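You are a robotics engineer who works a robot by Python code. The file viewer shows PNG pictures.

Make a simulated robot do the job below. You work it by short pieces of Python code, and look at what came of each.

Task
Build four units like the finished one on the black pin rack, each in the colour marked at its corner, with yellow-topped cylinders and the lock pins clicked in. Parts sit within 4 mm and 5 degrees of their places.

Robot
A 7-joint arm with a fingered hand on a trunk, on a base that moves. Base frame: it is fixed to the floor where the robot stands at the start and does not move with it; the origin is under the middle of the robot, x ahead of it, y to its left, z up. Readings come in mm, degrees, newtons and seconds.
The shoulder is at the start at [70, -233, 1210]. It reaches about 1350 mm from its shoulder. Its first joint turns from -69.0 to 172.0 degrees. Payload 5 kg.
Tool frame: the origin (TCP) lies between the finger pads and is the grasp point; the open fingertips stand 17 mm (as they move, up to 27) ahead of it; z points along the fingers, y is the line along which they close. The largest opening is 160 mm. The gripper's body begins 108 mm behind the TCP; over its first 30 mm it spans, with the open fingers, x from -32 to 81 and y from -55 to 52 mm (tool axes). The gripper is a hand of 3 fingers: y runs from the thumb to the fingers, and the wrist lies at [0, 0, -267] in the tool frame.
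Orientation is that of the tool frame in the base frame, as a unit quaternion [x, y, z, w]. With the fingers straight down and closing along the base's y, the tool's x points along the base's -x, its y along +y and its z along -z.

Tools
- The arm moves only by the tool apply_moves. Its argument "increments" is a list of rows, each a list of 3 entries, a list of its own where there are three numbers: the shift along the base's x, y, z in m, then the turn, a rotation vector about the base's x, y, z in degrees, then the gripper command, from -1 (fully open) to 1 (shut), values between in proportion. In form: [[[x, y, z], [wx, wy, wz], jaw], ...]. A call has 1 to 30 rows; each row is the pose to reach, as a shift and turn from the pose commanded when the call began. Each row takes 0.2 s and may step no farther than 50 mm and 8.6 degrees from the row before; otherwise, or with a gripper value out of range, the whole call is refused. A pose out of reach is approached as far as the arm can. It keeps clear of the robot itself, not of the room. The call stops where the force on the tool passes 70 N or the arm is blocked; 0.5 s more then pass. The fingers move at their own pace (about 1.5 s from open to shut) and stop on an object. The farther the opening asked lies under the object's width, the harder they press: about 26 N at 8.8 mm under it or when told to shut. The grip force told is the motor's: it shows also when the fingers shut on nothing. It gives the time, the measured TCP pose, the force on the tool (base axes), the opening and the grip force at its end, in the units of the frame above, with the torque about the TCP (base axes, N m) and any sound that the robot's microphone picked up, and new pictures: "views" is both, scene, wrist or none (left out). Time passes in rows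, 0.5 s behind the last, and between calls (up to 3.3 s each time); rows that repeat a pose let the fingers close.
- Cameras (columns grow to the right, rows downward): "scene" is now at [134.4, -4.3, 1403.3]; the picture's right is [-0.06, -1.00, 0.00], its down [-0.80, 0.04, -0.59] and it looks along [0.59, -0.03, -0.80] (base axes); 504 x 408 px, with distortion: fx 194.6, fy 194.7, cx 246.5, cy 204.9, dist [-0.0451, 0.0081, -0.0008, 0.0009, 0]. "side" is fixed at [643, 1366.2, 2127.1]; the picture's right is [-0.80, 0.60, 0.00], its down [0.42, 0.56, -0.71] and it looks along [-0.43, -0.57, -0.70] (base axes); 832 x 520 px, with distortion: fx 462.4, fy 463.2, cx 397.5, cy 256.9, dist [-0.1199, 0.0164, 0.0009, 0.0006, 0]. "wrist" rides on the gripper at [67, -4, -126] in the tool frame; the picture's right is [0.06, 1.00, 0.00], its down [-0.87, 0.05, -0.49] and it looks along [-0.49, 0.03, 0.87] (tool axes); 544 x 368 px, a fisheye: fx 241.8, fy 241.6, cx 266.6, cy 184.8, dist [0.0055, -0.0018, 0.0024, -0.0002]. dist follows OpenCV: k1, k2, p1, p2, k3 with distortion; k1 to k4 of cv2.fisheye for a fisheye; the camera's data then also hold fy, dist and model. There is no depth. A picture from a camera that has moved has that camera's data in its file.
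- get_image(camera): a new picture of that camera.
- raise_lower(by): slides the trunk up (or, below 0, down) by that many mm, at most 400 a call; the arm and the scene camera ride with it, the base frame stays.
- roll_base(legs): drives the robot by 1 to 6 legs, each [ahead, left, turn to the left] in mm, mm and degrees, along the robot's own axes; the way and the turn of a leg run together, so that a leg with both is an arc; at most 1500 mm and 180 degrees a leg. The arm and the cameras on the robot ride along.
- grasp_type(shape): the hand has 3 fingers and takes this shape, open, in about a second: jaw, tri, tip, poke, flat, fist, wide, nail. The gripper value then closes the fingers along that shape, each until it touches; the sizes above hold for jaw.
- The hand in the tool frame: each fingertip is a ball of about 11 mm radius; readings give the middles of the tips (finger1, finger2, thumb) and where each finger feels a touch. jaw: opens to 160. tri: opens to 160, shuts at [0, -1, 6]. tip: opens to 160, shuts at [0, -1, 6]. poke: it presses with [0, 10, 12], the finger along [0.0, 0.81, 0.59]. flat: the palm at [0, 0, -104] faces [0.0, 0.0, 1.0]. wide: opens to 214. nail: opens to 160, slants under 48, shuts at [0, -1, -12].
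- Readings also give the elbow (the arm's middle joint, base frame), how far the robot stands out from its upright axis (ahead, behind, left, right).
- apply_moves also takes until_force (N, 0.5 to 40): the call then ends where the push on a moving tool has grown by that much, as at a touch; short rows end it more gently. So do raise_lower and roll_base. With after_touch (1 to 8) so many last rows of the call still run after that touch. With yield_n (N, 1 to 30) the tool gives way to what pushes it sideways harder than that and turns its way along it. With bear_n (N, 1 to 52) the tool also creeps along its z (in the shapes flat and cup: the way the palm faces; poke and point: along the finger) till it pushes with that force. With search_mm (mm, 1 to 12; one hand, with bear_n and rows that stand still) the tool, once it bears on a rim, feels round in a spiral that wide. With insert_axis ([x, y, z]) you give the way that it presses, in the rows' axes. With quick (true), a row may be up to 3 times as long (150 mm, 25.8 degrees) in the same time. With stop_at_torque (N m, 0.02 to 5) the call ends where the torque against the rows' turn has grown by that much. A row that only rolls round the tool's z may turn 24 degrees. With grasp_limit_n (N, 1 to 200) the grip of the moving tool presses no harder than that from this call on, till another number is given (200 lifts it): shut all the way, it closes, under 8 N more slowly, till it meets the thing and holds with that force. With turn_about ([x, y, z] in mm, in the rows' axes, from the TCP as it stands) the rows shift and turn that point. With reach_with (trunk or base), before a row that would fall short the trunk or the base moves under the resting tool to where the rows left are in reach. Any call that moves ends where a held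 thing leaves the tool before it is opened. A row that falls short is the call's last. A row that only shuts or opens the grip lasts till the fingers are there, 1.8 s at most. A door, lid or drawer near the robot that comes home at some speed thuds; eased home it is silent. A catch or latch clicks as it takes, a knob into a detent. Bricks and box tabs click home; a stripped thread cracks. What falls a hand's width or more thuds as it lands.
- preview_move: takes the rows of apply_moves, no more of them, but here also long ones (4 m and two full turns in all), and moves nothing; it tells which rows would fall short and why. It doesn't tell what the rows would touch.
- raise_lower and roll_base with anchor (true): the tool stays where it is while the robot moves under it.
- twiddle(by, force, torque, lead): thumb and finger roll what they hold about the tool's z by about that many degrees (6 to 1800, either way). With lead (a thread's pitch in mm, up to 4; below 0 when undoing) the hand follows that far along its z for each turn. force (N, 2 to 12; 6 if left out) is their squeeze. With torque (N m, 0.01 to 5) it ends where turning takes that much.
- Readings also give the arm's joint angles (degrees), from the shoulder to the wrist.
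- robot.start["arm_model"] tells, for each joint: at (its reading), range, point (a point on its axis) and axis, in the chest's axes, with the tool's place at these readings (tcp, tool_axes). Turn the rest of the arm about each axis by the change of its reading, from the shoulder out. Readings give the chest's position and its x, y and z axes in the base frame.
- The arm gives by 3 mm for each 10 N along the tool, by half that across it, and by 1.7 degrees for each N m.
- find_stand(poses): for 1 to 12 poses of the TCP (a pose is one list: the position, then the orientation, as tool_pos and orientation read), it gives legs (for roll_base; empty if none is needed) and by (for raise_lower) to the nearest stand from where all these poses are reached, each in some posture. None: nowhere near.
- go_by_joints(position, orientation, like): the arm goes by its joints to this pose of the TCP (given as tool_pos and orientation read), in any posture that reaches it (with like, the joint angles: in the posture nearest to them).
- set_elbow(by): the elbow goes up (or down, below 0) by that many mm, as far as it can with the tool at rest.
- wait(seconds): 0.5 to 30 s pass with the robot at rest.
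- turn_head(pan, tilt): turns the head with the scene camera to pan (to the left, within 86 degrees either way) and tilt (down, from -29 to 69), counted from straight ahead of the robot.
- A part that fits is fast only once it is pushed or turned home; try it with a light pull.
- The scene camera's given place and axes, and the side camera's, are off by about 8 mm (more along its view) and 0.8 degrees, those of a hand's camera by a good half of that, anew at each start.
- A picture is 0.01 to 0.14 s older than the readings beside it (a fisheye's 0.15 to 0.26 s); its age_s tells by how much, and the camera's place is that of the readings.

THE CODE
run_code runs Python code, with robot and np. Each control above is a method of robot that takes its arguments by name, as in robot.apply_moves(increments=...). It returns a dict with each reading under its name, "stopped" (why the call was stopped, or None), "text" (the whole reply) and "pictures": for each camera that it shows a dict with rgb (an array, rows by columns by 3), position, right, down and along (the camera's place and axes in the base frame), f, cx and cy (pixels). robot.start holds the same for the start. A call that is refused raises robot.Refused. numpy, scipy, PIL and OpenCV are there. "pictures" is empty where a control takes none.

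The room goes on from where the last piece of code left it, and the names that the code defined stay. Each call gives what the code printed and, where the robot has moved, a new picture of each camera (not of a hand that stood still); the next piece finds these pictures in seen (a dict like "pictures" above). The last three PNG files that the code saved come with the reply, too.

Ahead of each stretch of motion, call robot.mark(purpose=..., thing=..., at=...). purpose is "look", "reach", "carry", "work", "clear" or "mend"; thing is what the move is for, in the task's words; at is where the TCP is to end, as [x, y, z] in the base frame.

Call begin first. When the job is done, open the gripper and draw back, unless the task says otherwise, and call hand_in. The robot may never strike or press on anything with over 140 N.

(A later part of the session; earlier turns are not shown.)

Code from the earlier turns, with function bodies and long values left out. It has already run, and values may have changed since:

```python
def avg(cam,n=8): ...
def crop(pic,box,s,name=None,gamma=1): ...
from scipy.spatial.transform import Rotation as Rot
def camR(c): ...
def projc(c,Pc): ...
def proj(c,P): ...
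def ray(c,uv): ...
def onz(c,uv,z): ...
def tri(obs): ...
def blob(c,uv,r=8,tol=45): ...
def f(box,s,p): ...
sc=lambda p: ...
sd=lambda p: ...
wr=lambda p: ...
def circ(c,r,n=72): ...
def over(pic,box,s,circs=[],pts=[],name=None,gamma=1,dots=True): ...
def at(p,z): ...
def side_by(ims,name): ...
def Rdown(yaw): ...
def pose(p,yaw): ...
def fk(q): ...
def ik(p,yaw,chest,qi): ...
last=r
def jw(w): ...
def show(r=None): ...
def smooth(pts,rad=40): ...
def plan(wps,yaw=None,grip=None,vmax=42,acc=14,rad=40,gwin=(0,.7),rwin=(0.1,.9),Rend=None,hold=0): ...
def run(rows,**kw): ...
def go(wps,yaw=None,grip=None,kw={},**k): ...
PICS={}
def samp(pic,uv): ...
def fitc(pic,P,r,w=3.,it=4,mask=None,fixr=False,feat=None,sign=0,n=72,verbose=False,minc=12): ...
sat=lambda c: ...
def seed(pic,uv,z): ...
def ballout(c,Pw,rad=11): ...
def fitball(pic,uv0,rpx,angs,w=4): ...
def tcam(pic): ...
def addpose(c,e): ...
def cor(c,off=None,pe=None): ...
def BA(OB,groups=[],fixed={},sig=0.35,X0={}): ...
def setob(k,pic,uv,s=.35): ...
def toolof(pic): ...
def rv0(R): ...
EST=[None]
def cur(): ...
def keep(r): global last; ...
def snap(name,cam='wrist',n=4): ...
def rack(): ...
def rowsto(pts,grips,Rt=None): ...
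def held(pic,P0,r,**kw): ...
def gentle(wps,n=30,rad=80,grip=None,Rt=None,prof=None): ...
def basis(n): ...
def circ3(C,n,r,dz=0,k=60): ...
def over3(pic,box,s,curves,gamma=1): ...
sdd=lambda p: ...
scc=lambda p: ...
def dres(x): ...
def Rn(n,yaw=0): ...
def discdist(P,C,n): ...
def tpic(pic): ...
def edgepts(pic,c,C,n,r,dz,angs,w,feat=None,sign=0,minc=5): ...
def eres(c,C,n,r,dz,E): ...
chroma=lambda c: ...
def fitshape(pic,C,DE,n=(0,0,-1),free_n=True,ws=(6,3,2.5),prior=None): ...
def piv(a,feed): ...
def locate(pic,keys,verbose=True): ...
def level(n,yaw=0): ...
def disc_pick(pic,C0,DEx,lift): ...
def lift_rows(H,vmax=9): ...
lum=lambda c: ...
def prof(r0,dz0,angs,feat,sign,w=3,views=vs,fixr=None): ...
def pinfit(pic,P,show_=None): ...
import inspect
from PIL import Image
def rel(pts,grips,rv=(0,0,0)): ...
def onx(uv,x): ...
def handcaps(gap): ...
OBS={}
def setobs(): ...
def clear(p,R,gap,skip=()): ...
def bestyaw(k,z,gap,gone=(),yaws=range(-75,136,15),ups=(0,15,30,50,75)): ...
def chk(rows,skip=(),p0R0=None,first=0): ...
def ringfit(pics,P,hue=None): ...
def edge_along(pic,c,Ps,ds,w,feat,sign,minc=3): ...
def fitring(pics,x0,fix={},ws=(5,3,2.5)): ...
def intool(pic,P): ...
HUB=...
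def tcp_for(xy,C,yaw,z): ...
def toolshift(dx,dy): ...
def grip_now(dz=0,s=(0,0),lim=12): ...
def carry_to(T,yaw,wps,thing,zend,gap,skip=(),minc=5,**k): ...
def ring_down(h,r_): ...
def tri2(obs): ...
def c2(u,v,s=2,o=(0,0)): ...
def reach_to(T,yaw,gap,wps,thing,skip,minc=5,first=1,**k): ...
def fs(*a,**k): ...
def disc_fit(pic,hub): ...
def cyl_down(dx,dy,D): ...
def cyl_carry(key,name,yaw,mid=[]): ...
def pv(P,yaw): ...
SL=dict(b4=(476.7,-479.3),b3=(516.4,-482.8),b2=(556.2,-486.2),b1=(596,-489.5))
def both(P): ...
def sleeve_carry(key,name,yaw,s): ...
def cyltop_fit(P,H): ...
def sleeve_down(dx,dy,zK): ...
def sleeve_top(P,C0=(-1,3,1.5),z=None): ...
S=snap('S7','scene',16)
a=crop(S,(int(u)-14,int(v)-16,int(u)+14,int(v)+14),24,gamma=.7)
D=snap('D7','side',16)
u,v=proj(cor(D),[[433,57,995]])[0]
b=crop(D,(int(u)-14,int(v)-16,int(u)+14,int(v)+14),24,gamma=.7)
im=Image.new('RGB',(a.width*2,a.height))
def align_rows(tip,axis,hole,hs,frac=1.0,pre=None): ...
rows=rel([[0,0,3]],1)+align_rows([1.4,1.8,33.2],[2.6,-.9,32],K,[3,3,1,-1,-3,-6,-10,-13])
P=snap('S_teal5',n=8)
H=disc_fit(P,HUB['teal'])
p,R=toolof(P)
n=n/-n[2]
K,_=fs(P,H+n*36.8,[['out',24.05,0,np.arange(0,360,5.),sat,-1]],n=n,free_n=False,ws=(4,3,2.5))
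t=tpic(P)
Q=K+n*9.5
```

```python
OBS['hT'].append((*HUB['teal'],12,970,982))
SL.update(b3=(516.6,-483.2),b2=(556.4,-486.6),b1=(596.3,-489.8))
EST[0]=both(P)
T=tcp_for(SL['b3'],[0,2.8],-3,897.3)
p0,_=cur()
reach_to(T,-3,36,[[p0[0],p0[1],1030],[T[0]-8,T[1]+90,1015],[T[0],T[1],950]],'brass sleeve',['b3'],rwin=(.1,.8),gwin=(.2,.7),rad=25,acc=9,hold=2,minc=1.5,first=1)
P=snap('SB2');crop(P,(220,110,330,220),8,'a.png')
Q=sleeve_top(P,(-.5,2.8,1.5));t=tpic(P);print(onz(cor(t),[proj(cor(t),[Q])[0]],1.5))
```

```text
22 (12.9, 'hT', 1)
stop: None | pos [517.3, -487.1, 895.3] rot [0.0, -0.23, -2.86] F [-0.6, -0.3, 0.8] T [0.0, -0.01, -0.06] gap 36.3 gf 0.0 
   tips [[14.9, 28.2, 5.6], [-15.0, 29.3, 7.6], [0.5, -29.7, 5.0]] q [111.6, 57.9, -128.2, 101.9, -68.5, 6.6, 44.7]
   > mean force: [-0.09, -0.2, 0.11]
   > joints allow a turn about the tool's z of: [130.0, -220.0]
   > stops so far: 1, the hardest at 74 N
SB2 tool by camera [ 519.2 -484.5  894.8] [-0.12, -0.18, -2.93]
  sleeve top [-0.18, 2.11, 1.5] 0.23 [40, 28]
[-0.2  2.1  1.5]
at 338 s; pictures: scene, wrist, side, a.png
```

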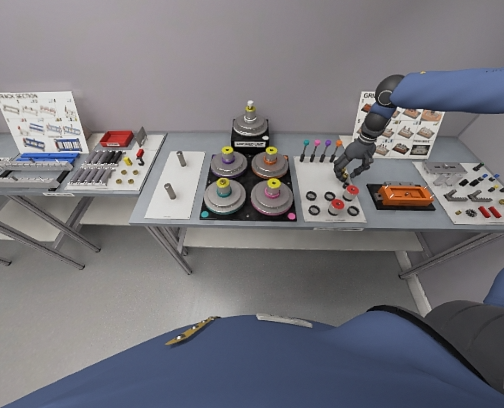

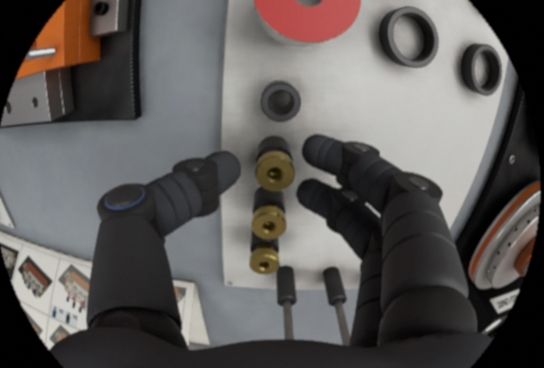

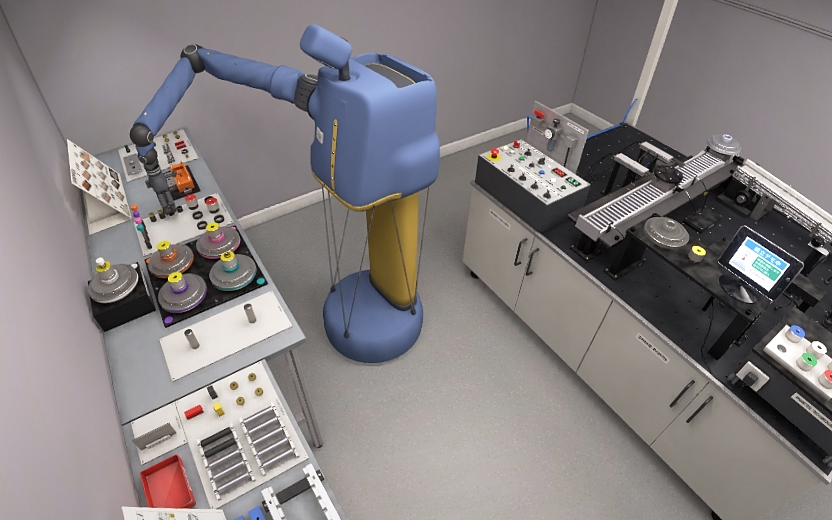

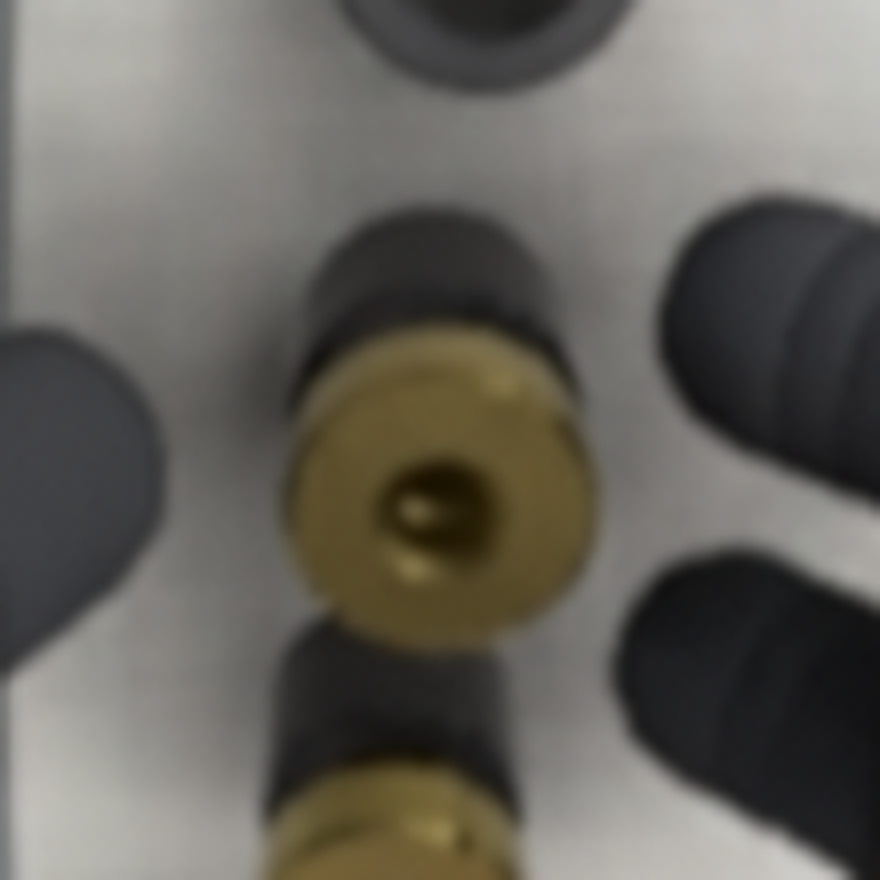

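```python
def sleeve_carry(key,name,yaw,s,via=[]):
    e=both(PICS[list(PICS)[-1]]);e=(e[0]+s,e[1])
    if np.linalg.norm(s)>.8: run(rel([s],jw(30)))
    else: e=(e[0]-s,e[1])
    run(rel([[0,0,0]],1),grasp_limit_n=12);assert 9<last['finger_gap']<24,last['finger_gap']
    EST[0]=e;OBS[key]=[(*SL[key],11.8,855,878)]
    p0,_=cur();T=tcp_for(HUB[name],[0,2.5],yaw,1012)
    carry_to(T,yaw,[[p0[0],p0[1],1026]]+via+[[T[0],T[1],1032]],'brass sleeve',992,18,hold=2,acc=8,rad=30,minc=2.5)
    P=snap('S_'+name,n=12);crop(P,(0,0,544,368),2,'a.png')
    H=disc_fit(P,HUB[name]);K=cyltop_fit(P,H);Q=sleeve_top(P)
    t=tpic(P);a=over(t,(250,125,305,200),14,circs=[(Q,4.4),(Q,11.6),(Q+[0,0,8],11.6),(Q+[0,0,32],6.4),(K,7.3)],gamma=.8);b=crop(P,(250,125,305,200),14,gamma=.8)
    im=Image.new('RGB',(a.width*2,a.height));im.paste(a,(0,0));im.paste(b,(a.width,0));im.save('b.png')
    return P,H,K,Q
P,H,K,Q=sleeve_carry('b3','purple',-3,toolshift(1.6,-.9)+[0,0,2.5])
```

```text
stop: None | pos [515.8, -486.4, 898.8] rot [0.0, -0.23, -2.86] F [0.8, 0.1, -0.2] T [0.02, -0.02, -0.02] gap 29.4 gf 0.0 
   tips [[15.0, 25.8, 7.8], [-15.6, 25.1, 5.7], [-0.3, -27.1, 5.2]] q [112.0, 58.2, -128.1, 102.1, -68.9, 6.7, 44.7]
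   > joints allow a turn about the tool's z of: [130.0, -220.0]
   > stops so far: 1, the hardest at 74 N
stop: None | pos [515.8, -486.4, 898.3] rot [0.0, -0.23, -2.86] F [-0.2, 0.2, -0.5] T [-0.01, -0.02, -0.02] gap 13.9 gf 12.2 
   tips [[15.0, 15.3, 5.5], [-15.0, 18.8, 6.0], [0.3, -17.1, 3.8]] q [112.0, 58.2, -128.1, 102.1, -68.9, 6.7, 44.7]
   > mean force: [0.11, 0.01, -0.18]
   > touch: [[9.0, 11.3, 6.1], [-11.0, 10.2, 6.4], [0.8, -7.9, 4.4]]
   > joints allow a turn about the tool's z of: [130.0, -220.0]
   > stops so far: 1, the hardest at 74 N
25 (6.8, 'b2', 0)
stop: None | pos [624.6, 40.3, 1012.5] rot [0.0, -0.23, -2.86] F [-0.1, -0.2, -0.9] T [0.02, 0.0, -0.01] gap 12.8 gf 8.2 
   tips [[15.0, 15.3, 5.5], [-15.5, 15.5, 5.7], [-0.2, -17.4, 3.5]] q [110.2, 11.3, -115.2, 85.6, -70.5, 20.8, 76.7]
   > mean force: [-0.09, 0.16, -0.29]
   > touch: [[7.8, 10.4, 6.0], [-9.8, 10.1, 5.9], [0.8, -8.1, 4.1]]
   > joints allow a turn about the tool's z of: [100.0, -260.0]
   > stops so far: 1, the hardest at 74 N
S_purple tool by camera [ 624.3   41.7 1012.3] [0.04, -0.15, -2.87]
  hub in tool [-0.77, 1.59, 76.67] expected [0.41, 1.61, 76.98] med 0.06 [89]
  cyl top [-0.48, 1.57, 39.86] [np.float64(0.09), np.float64(0.06)]
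  sleeve top [-1.81, 2.79, 6.78] 0.16 [39, 28]
at 347 s; pictures: scene, wrist, side, a.png, b.png
```

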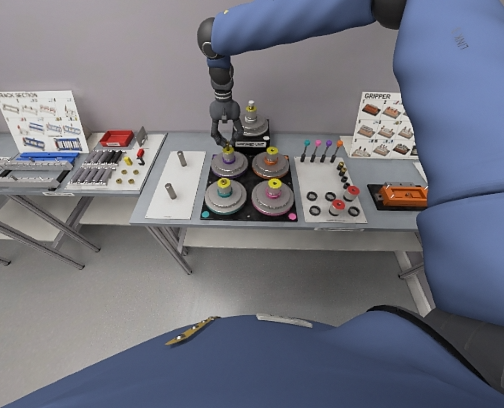

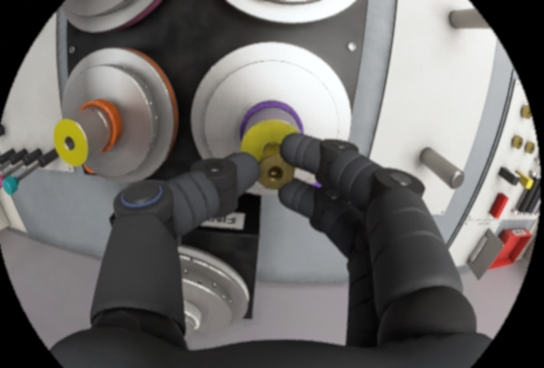

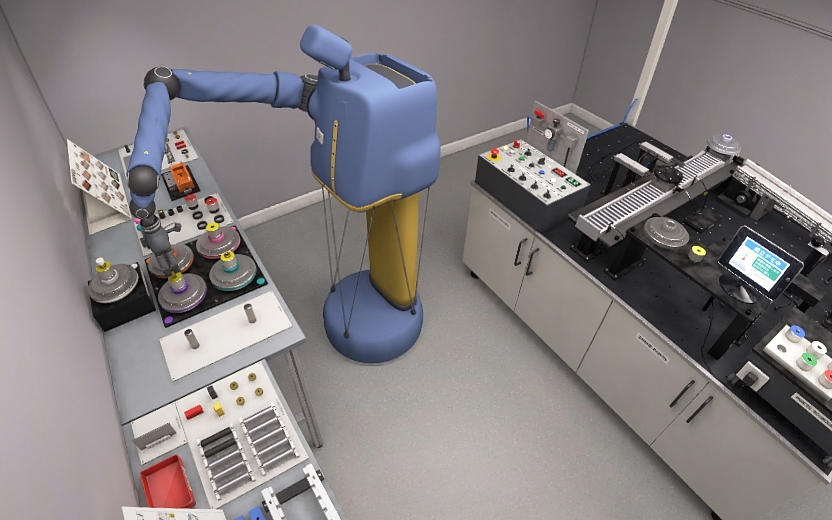

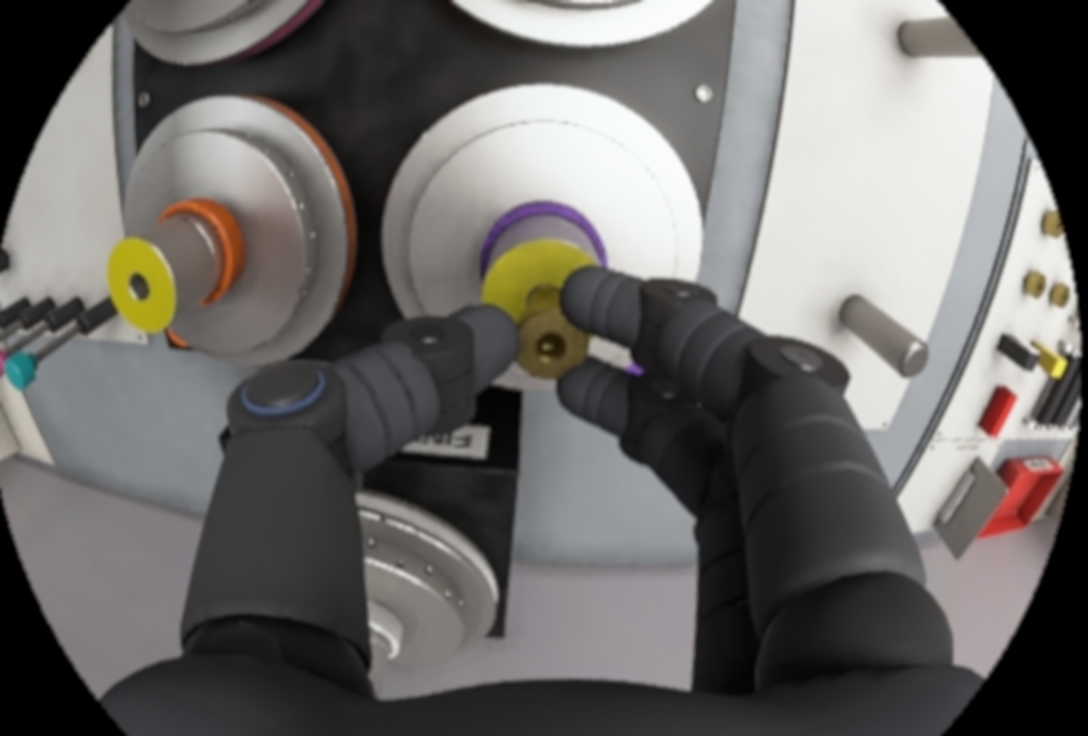

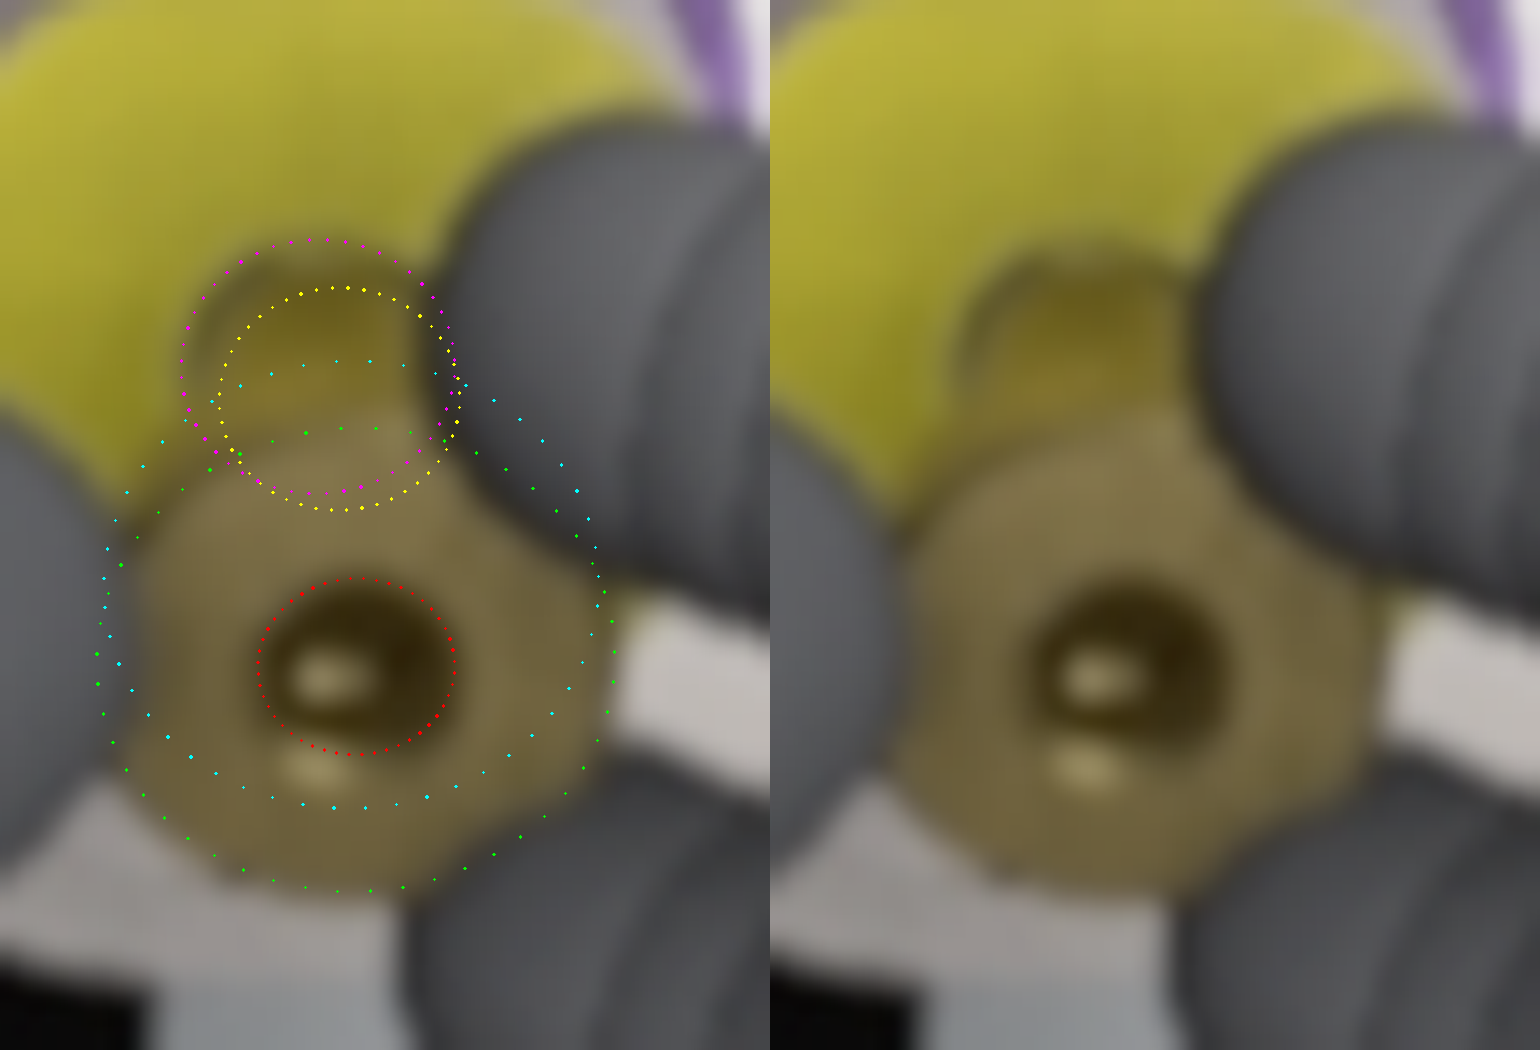

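```python
rows=align_rows([-.1,2.6,37.5],[1.0,-.2,32],K,[2.3,1,-1,-3,-6,-10,-14,-18])
run(rows,until_force=4)
P=snap('S_pur2',n=8);crop(P,(220,100,330,220),8,'a.png',gamma=.8)
H=disc_fit(P,HUB['purple']);Q=sleeve_top(P,(-1,2.8,5))
```

```text
turn [ 0.2 -1.7  0. ] shift [-0.7 -1.2 -2.4]
stop: None | pos [622.6, 38.8, 995.3] rot [0.34, -1.6, -2.86] F [1.8, -0.1, 2.4] T [-0.01, 0.01, 0.02] gap 12.5 gf 11.5 
   tips [[15.0, 15.3, 5.5], [-14.8, 17.2, 6.0], [-0.1, -16.5, 4.7]] q [109.6, 12.0, -115.9, 87.4, -68.3, 18.3, 78.2]
   > touch: [[8.8, 10.5, 6.3], [-10.0, 9.6, 6.1], [1.1, -7.8, 5.4]]
   > joints allow a turn about the tool's z of: [100.0, -260.0]
   > stops so far: 1, the hardest at 74 N
S_pur2 tool by camera [623.2  39.8 993. ] [0.49, -1.74, -2.91]
  hub in tool [-0.68, 2.39, 57.62] expected [0.9, 3.14, 57.74] med 0.08 [89]
  sleeve top [-1.43, 2.81, 4.98] 0.34 [34, 28]
at 349 s; pictures: scene, wrist, side, a.png
```

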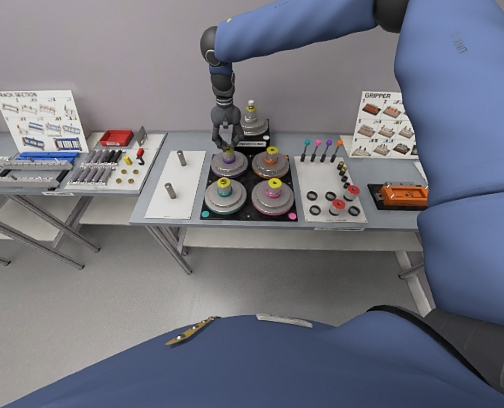

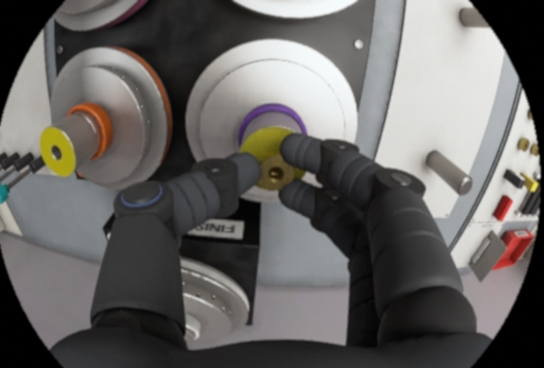

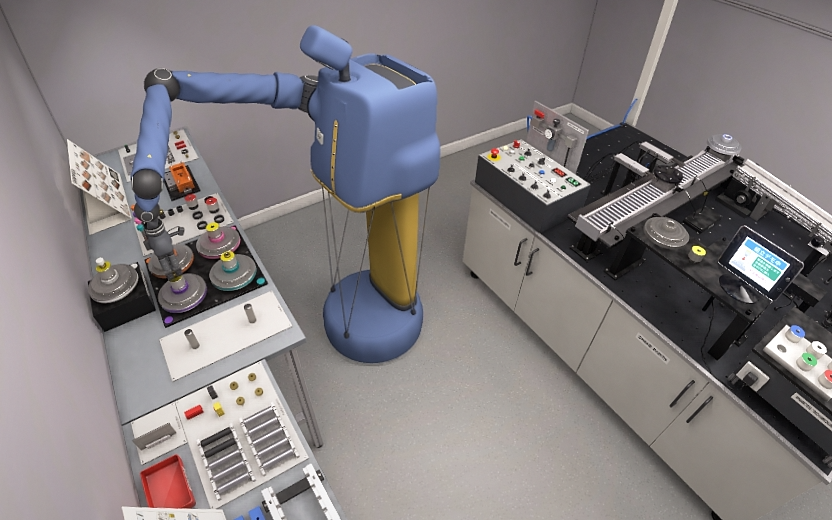

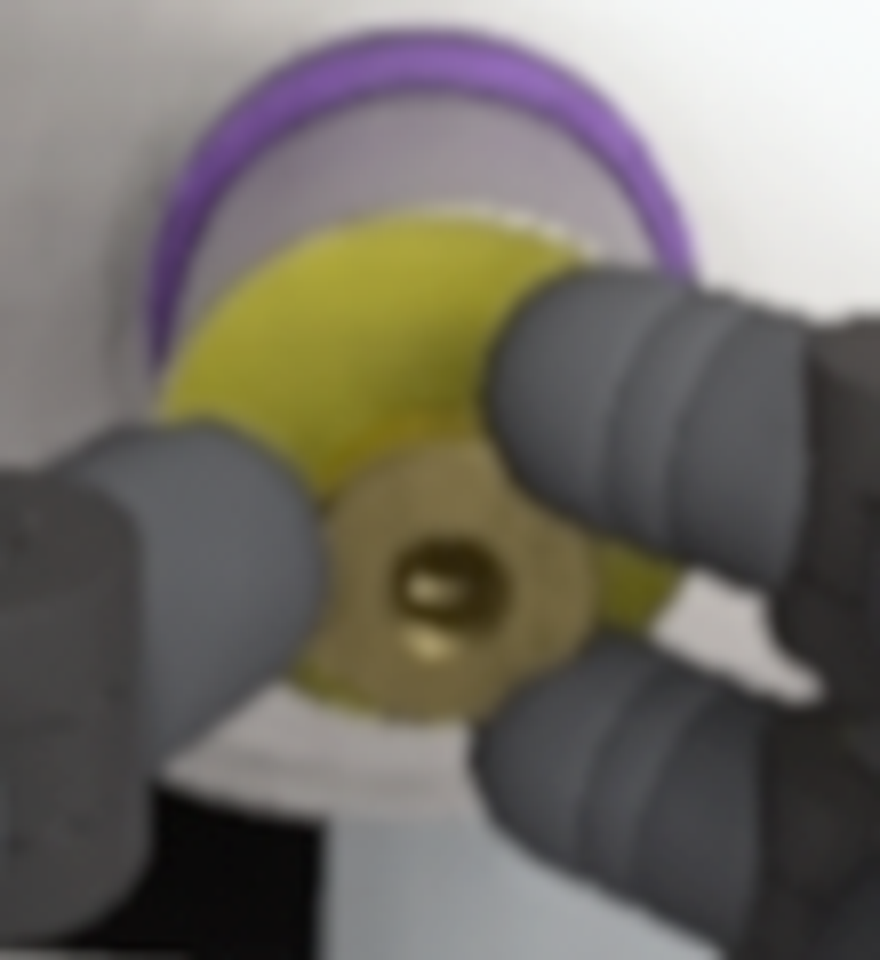

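```python
def sleeve_release(name,hk):
    e=both(PICS[list(PICS)[-1]])
    robot.mark(purpose='clear',thing='brass sleeve',at=[float(e[0][0]),float(e[0][1]),1025])
    run(rel([[0,0,0]],[jw(38)]))
    P=snap('SR_'+name,n=8);H=disc_fit(P,HUB[name]);p,R=toolof(P);n=R.inv().apply([0,0,1.]);n=n/-n[2]
    K,_=fs(P,H+n*36.8,[['out',24.05,0,np.arange(0,360,5.),sat,-1]],n=n,free_n=False,ws=(4,3,2.5),prior=(H[2]-36.8,1))
    t=tpic(P);Q=K+n*8
    over(t,(240,120,310,200),10,circs=[(Q,11.5),(Q,4.4),(K,11.5),(K,24.05)],name='b.png',gamma=.8)
    OBS[hk].append((*HUB[name],12,970,982));EST[0]=both(P);return P,H,K
P,H,K=sleeve_release('purple','hP')
```

```text
stop: None | pos [622.3, 39.1, 994.8] rot [0.34, -1.6, -2.86] F [0.1, -0.6, 0.2] T [0.01, 0.03, -0.01] gap 37.9 gf 0.0 
   tips [[15.3, 27.5, 6.4], [-15.1, 28.4, 6.2], [0.5, -31.3, 4.7]] q [109.6, 12.0, -115.9, 87.5, -68.3, 18.3, 78.2]
   > mean force: [0.51, -0.29, 0.94]
   > joints allow a turn about the tool's z of: [100.0, -260.0]
   > stops so far: 1, the hardest at 74 N
SR_purple tool by camera [622.8  40.  992.5] [0.49, -1.72, -2.9]
  hub in tool [-1.19, 2.2, 57.07] expected [0.44, 2.96, 57.23] med 0.07 [89]
  C [-1.15, 2.03, 22.32] tilt [-1.71, 0.54] med 0.12 [68]
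at 350 s; pictures: scene, wrist, side, b.png
```

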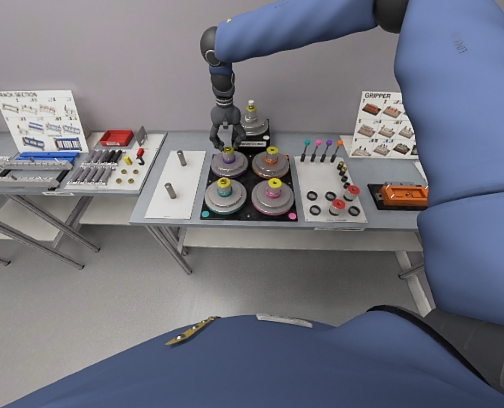

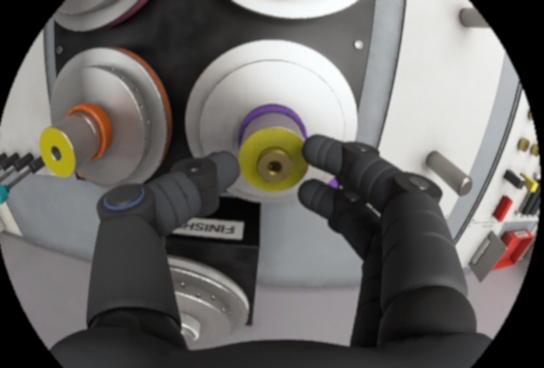

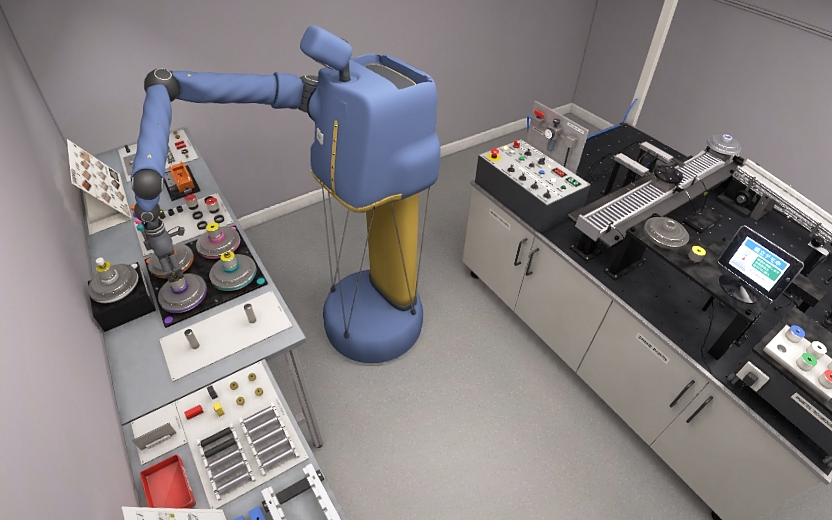

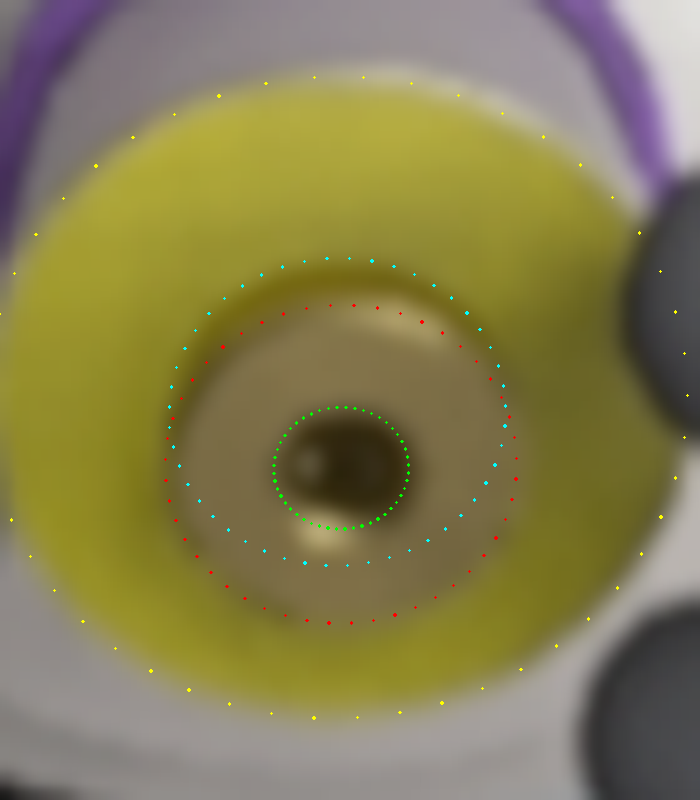

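```python
print(onz(cor(PICS['SB2']),[(269.2,225.3),(263.5,264.3)],894.5))
T=tcp_for(SL['b2'],[-.5,2.8],-3,896.3)
p0,_=cur()
reach_to(T,-3,36,[[p0[0],p0[1],1030],[T[0],T[1]+90,1015],[T[0],T[1],950]],'brass sleeve',['b2'],rwin=(.1,.8),gwin=(.2,.7),rad=25,acc=9,hold=2,minc=1.5,first=1)
P=snap('SB3',n=8);crop(P,(220,110,330,220),8,'a.png')
Q=sleeve_top(P,(-.5,2.8,1.5))
def width(P):
    t=tpic(P);Q=sleeve_top(P,(-.5,2.5,1.5));a=np.r_[np.arange(70,150,3.),-np.arange(70,150,3.)]
    return fitc(t,Q,11.9,w=2,feat=sat,sign=-1,mask=lambda a:(a>70)&(a<290),minc=3)[:2]
for k in ['SB1','SB2','SB3']: print(k,width(PICS[k]),toolof(PICS[k])[0][2],PICS[k]['tool'][0][2])
```

```text
[[ 558.5 -485.   894.5]
 [ 598.8 -489.   894.5]]
22 (13.6, 'b1', 18)
stop: None | pos [557.7, -490.3, 895.3] rot [0.11, 0.0, -3.09] F [0.3, 0.2, -0.2] T [-0.03, -0.01, 0.03] gap 37.0 gf 0.1 
   tips [[15.5, 28.5, 5.9], [-15.1, 28.0, 5.6], [0.4, -29.8, 5.0]] q [111.0, 54.4, -129.0, 95.7, -67.4, 9.7, 42.6]
   > mean force: [0.24, -0.23, 0.17]
   > joints allow a turn about the tool's z of: [130.0, -210.0]
   > stops so far: 1, the hardest at 74 N
SB3 tool by camera [ 556.7 -490.1  896.3] [0.19, 0.17, -3.27]
  sleeve top [-0.45, 4.83, 1.5] 0.3 [40, 28]
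  sleeve top [-0.58, 1.05, 1.52] 0.22 [40, 28]
SB1 (array([-1.4,  1.1,  1.5]), np.float64(11.191998400999918)) 897.5105944010409 896.5
  sleeve top [-0.18, 2.11, 1.5] 0.23 [40, 28]
SB2 (array([-0.9,  2.3,  1.5]), np.float64(11.457210365247766)) 894.8115289796931 895.3
  sleeve top [-0.46, 4.83, 1.5] 0.29 [40, 28]
SB3 (array([-1.1,  4.9,  1.5]), np.float64(11.51749390465458)) 896.3043862504362 895.3
at 355 s; pictures: scene, wrist, side, a.png
```

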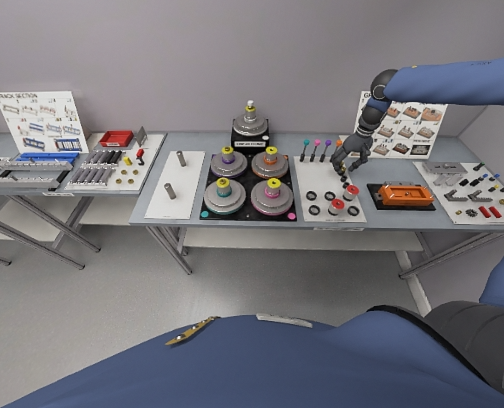

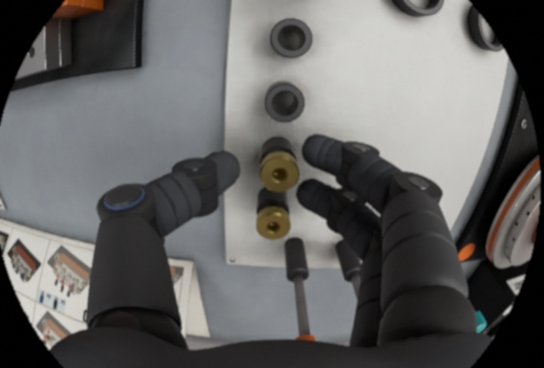

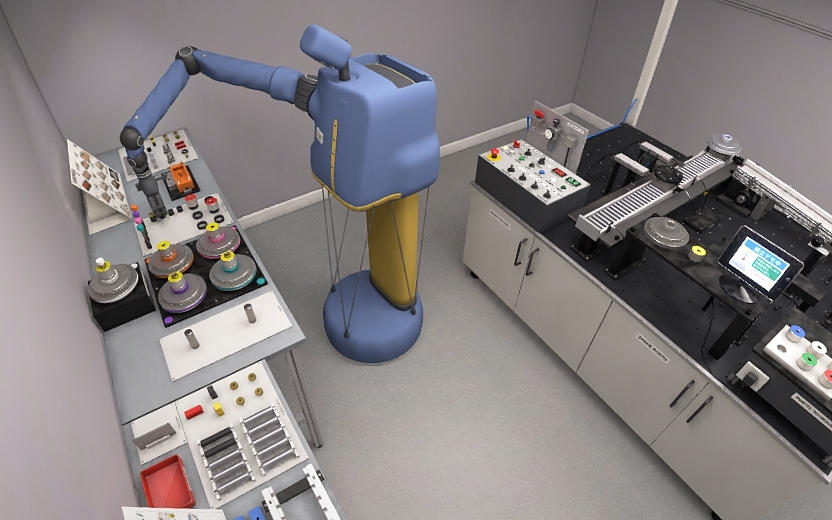

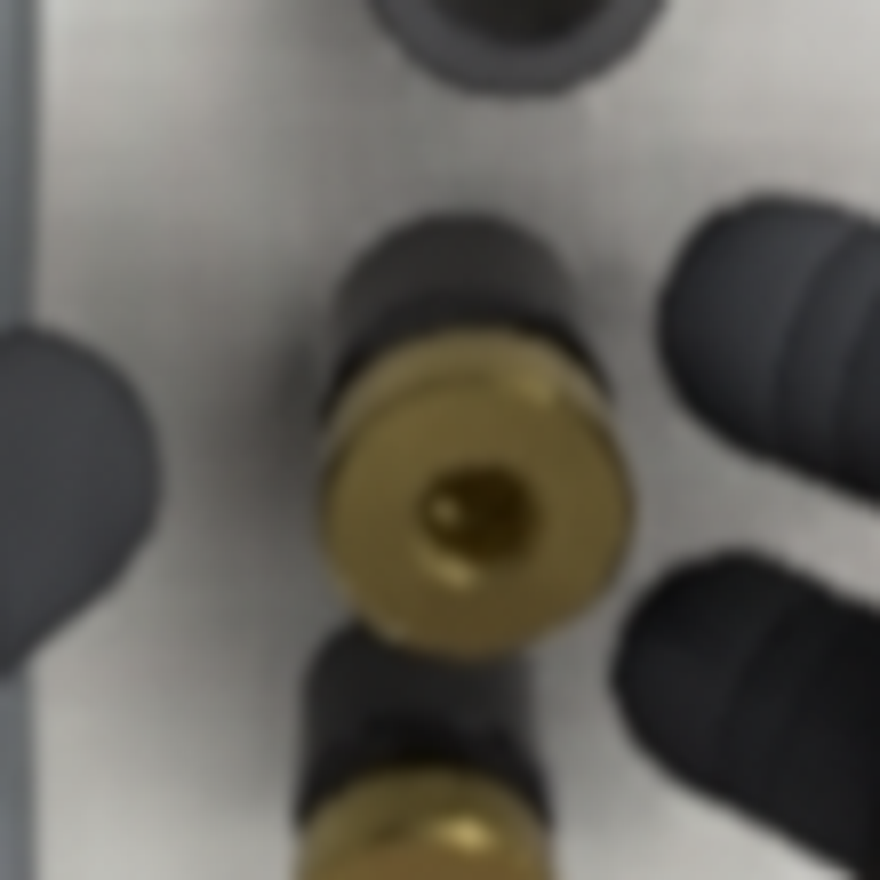

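```python
src=inspect.getsource(sleeve_carry).replace('yaw,1012)','yaw,1014)').replace('1026]]','1028]]')
exec(src)
P,H,K,Q=sleeve_carry('b2','pink',-3,toolshift(.2,2.0))
```

```text
stop: None | pos [556.7, -489.6, 896.7] rot [0.11, 0.0, -3.09] F [-0.3, -0.4, -0.6] T [0.02, 0.0, 0.02] gap 32.0 gf 6.4 
   tips [[15.2, 25.7, 5.9], [-15.8, 25.5, 5.4], [0.0, -25.7, 3.6]] q [111.0, 54.4, -128.9, 96.0, -67.4, 9.6, 42.9]
   > joints allow a turn about the tool's z of: [130.0, -220.0]
   > stops so far: 1, the hardest at 74 N
stop: None | pos [555.8, -488.3, 896.2] rot [0.11, 0.0, -3.09] F [-0.4, -0.2, 0.2] T [0.02, 0.02, -0.01] gap 13.5 gf 9.6 
   tips [[14.6, 16.7, 6.8], [-15.3, 18.2, 6.3], [-0.6, -16.7, 3.9]] q [110.9, 54.4, -128.9, 95.9, -67.4, 9.6, 42.9]
   > mean force: [0.16, 0.09, 0.41]
   > touch: [[8.3, 12.5, 6.0], [-10.1, 12.2, 6.8], [1.2, -8.1, 4.2]]
   > joints allow a turn about the tool's z of: [130.0, -220.0]
   > stops so far: 1, the hardest at 74 N
20 (5.7, 'b2', 0)
stop: None | pos [416.5, -137.1, 1013.1] rot [-0.23, -0.11, -2.86] F [0.3, 0.7, 0.3] T [-0.02, -0.02, -0.02] gap 13.4 gf 8.4 
   tips [[14.6, 16.7, 6.8], [-15.4, 16.9, 6.3], [-0.6, -16.7, 3.9]] q [115.0, 35.3, -114.0, 123.9, -71.7, 11.5, 89.2]
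   > mean force: [-0.32, 0.06, -0.61]
   > touch: [[7.8, 12.6, 6.0], [-10.2, 10.7, 5.7], [1.8, -7.5, 5.6]]
   > joints allow a turn about the tool's z of: [80.0, -260.0]
   > stops so far: 1, the hardest at 74 N
S_pink tool by camera [ 415.5 -137.1 1013.1] [-0.11, -0.03, -2.82]
  hub in tool [-0.68, 2.1, 77.28] expected [-1.04, 1.77, 77.83] med 0.1 [89]
  cyl top [-1.39, 1.15, 40.48] [np.float64(0.1), np.float64(0.09)]
  sleeve top [-0.06, 3.67, 1.49] 0.12 [40, 28]
at 361 s; pictures: scene, wrist, side, a.png, b.png
```

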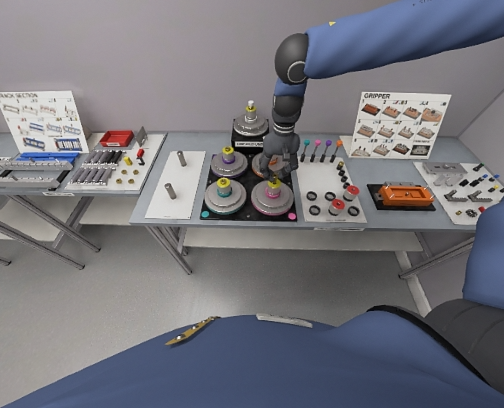

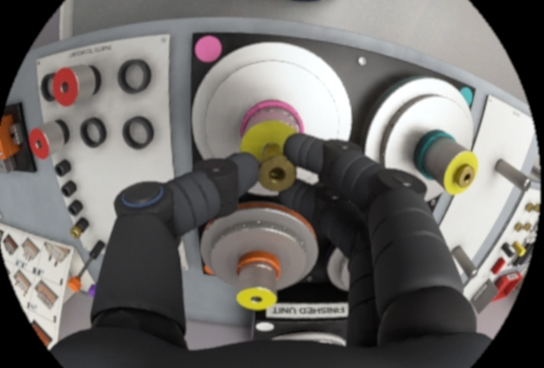

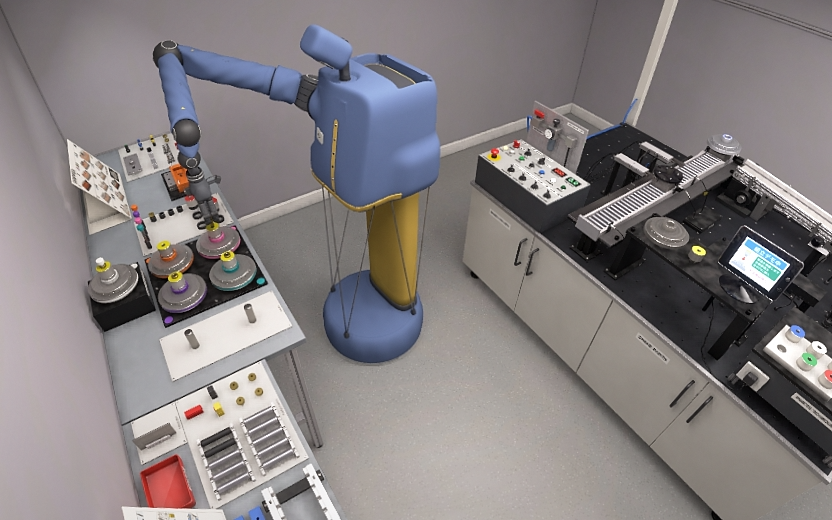

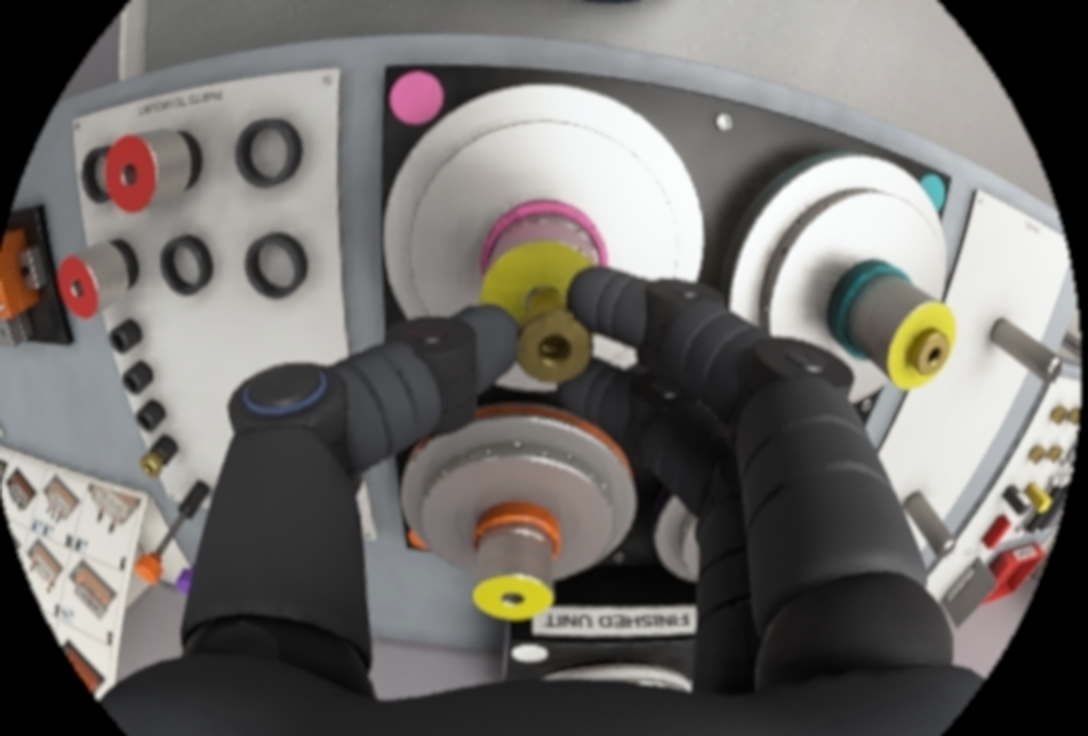

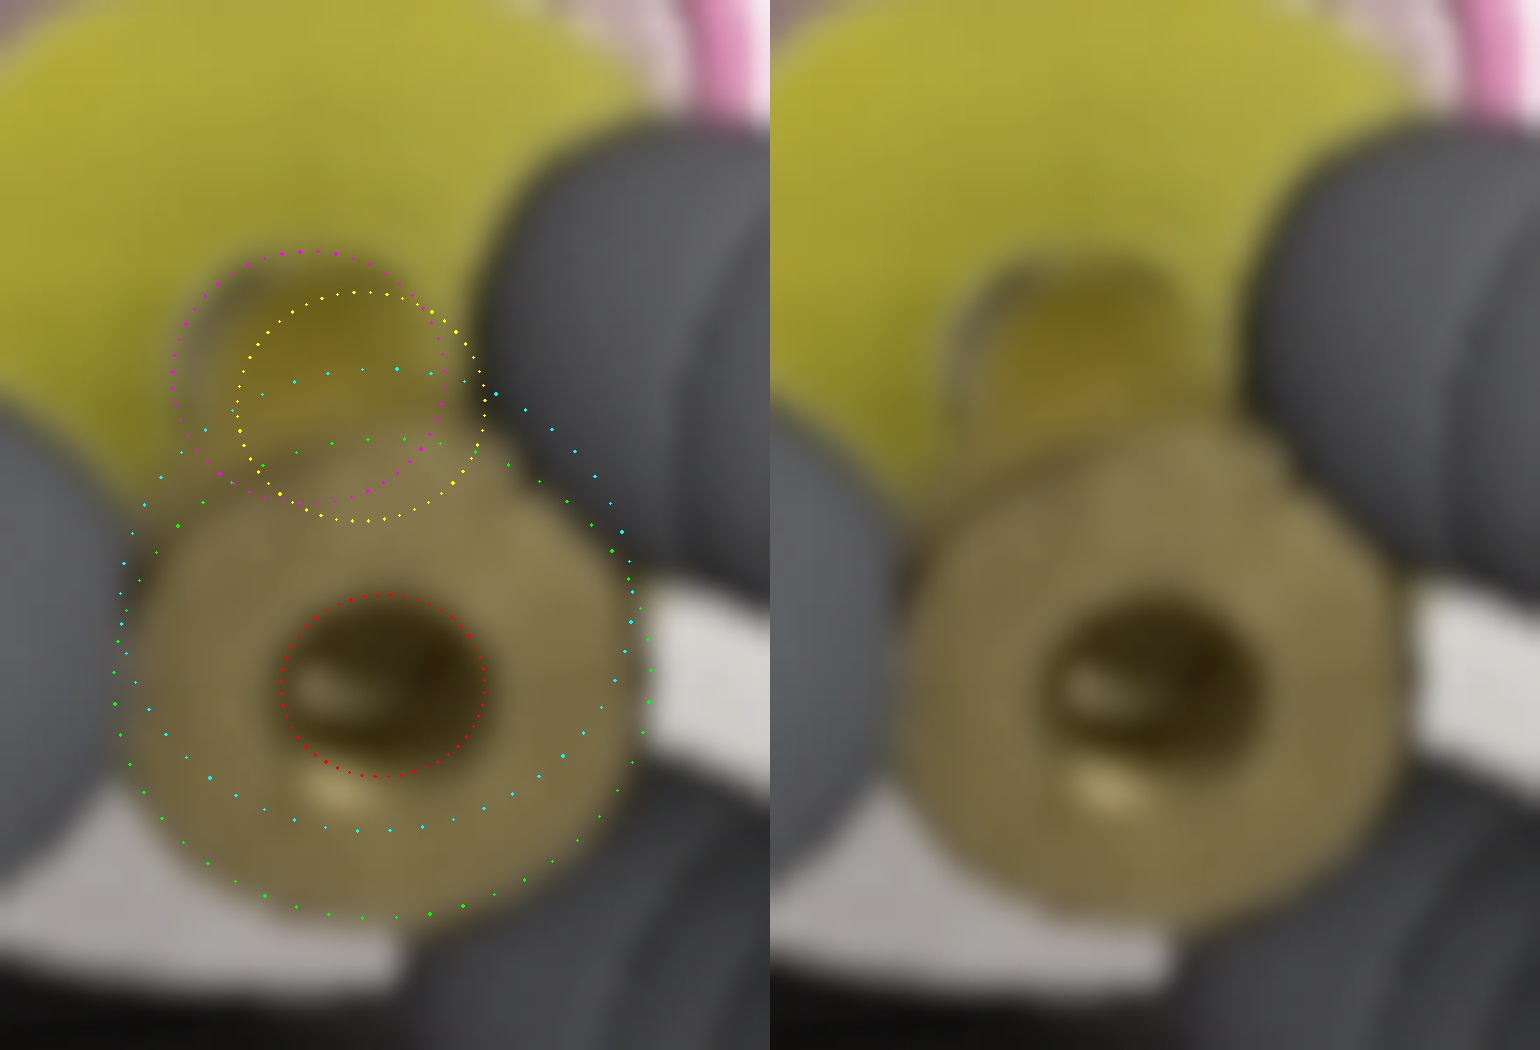

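```python
rows=align_rows([1.9,2.0,34],[2.3,-1.4,32],K,[5,3,1,-1,-3,-6,-10,-14.5])
run(rows,until_force=4)
P=snap('S_pink2',n=8);crop(P,(220,100,330,220),8,'a.png',gamma=.8)
H=disc_fit(P,HUB['pink'])
```

```text
turn [ 2.4 -4.2  0. ] shift [ 0.8 -2.5 -6.6]
stop: stopped in row 6: the force on the tool changed by as much as was asked; the commanded pose now lies on the row's line, as far along as the tool got | pos [415.6, -140.0, 1006.5] rot [2.18, -4.13, -2.87] F [1.0, 0.0, 2.1] T [0.0, 0.03, 0.02] gap 13.3 gf 11.0 
   tips [[14.6, 16.7, 6.8], [-15.4, 15.9, 6.5], [-0.6, -16.7, 3.9]] q [115.0, 37.5, -114.4, 126.7, -69.4, 6.3, 90.1]
   > touch: [[7.5, 12.0, 6.0], [-9.9, 9.7, 6.4], [2.4, -7.5, 4.9]]
   > joints allow a turn about the tool's z of: [80.0, -260.0]
   > stops so far: 1, the hardest at 74 N
   > stopped in row 6: the force on the tool changed by as much as was asked; the commanded pose now lies on the row's line, as far along as the tool got
S_pink2 tool by camera [ 417.2 -140.6 1007.4] [2.08, -4.12, -2.82]
  hub in tool [5.24, 1.96, 69.74] expected [5.91, 2.28, 71.99] med 0.07 [89]
at 363 s; pictures: scene, wrist, side, a.png
```

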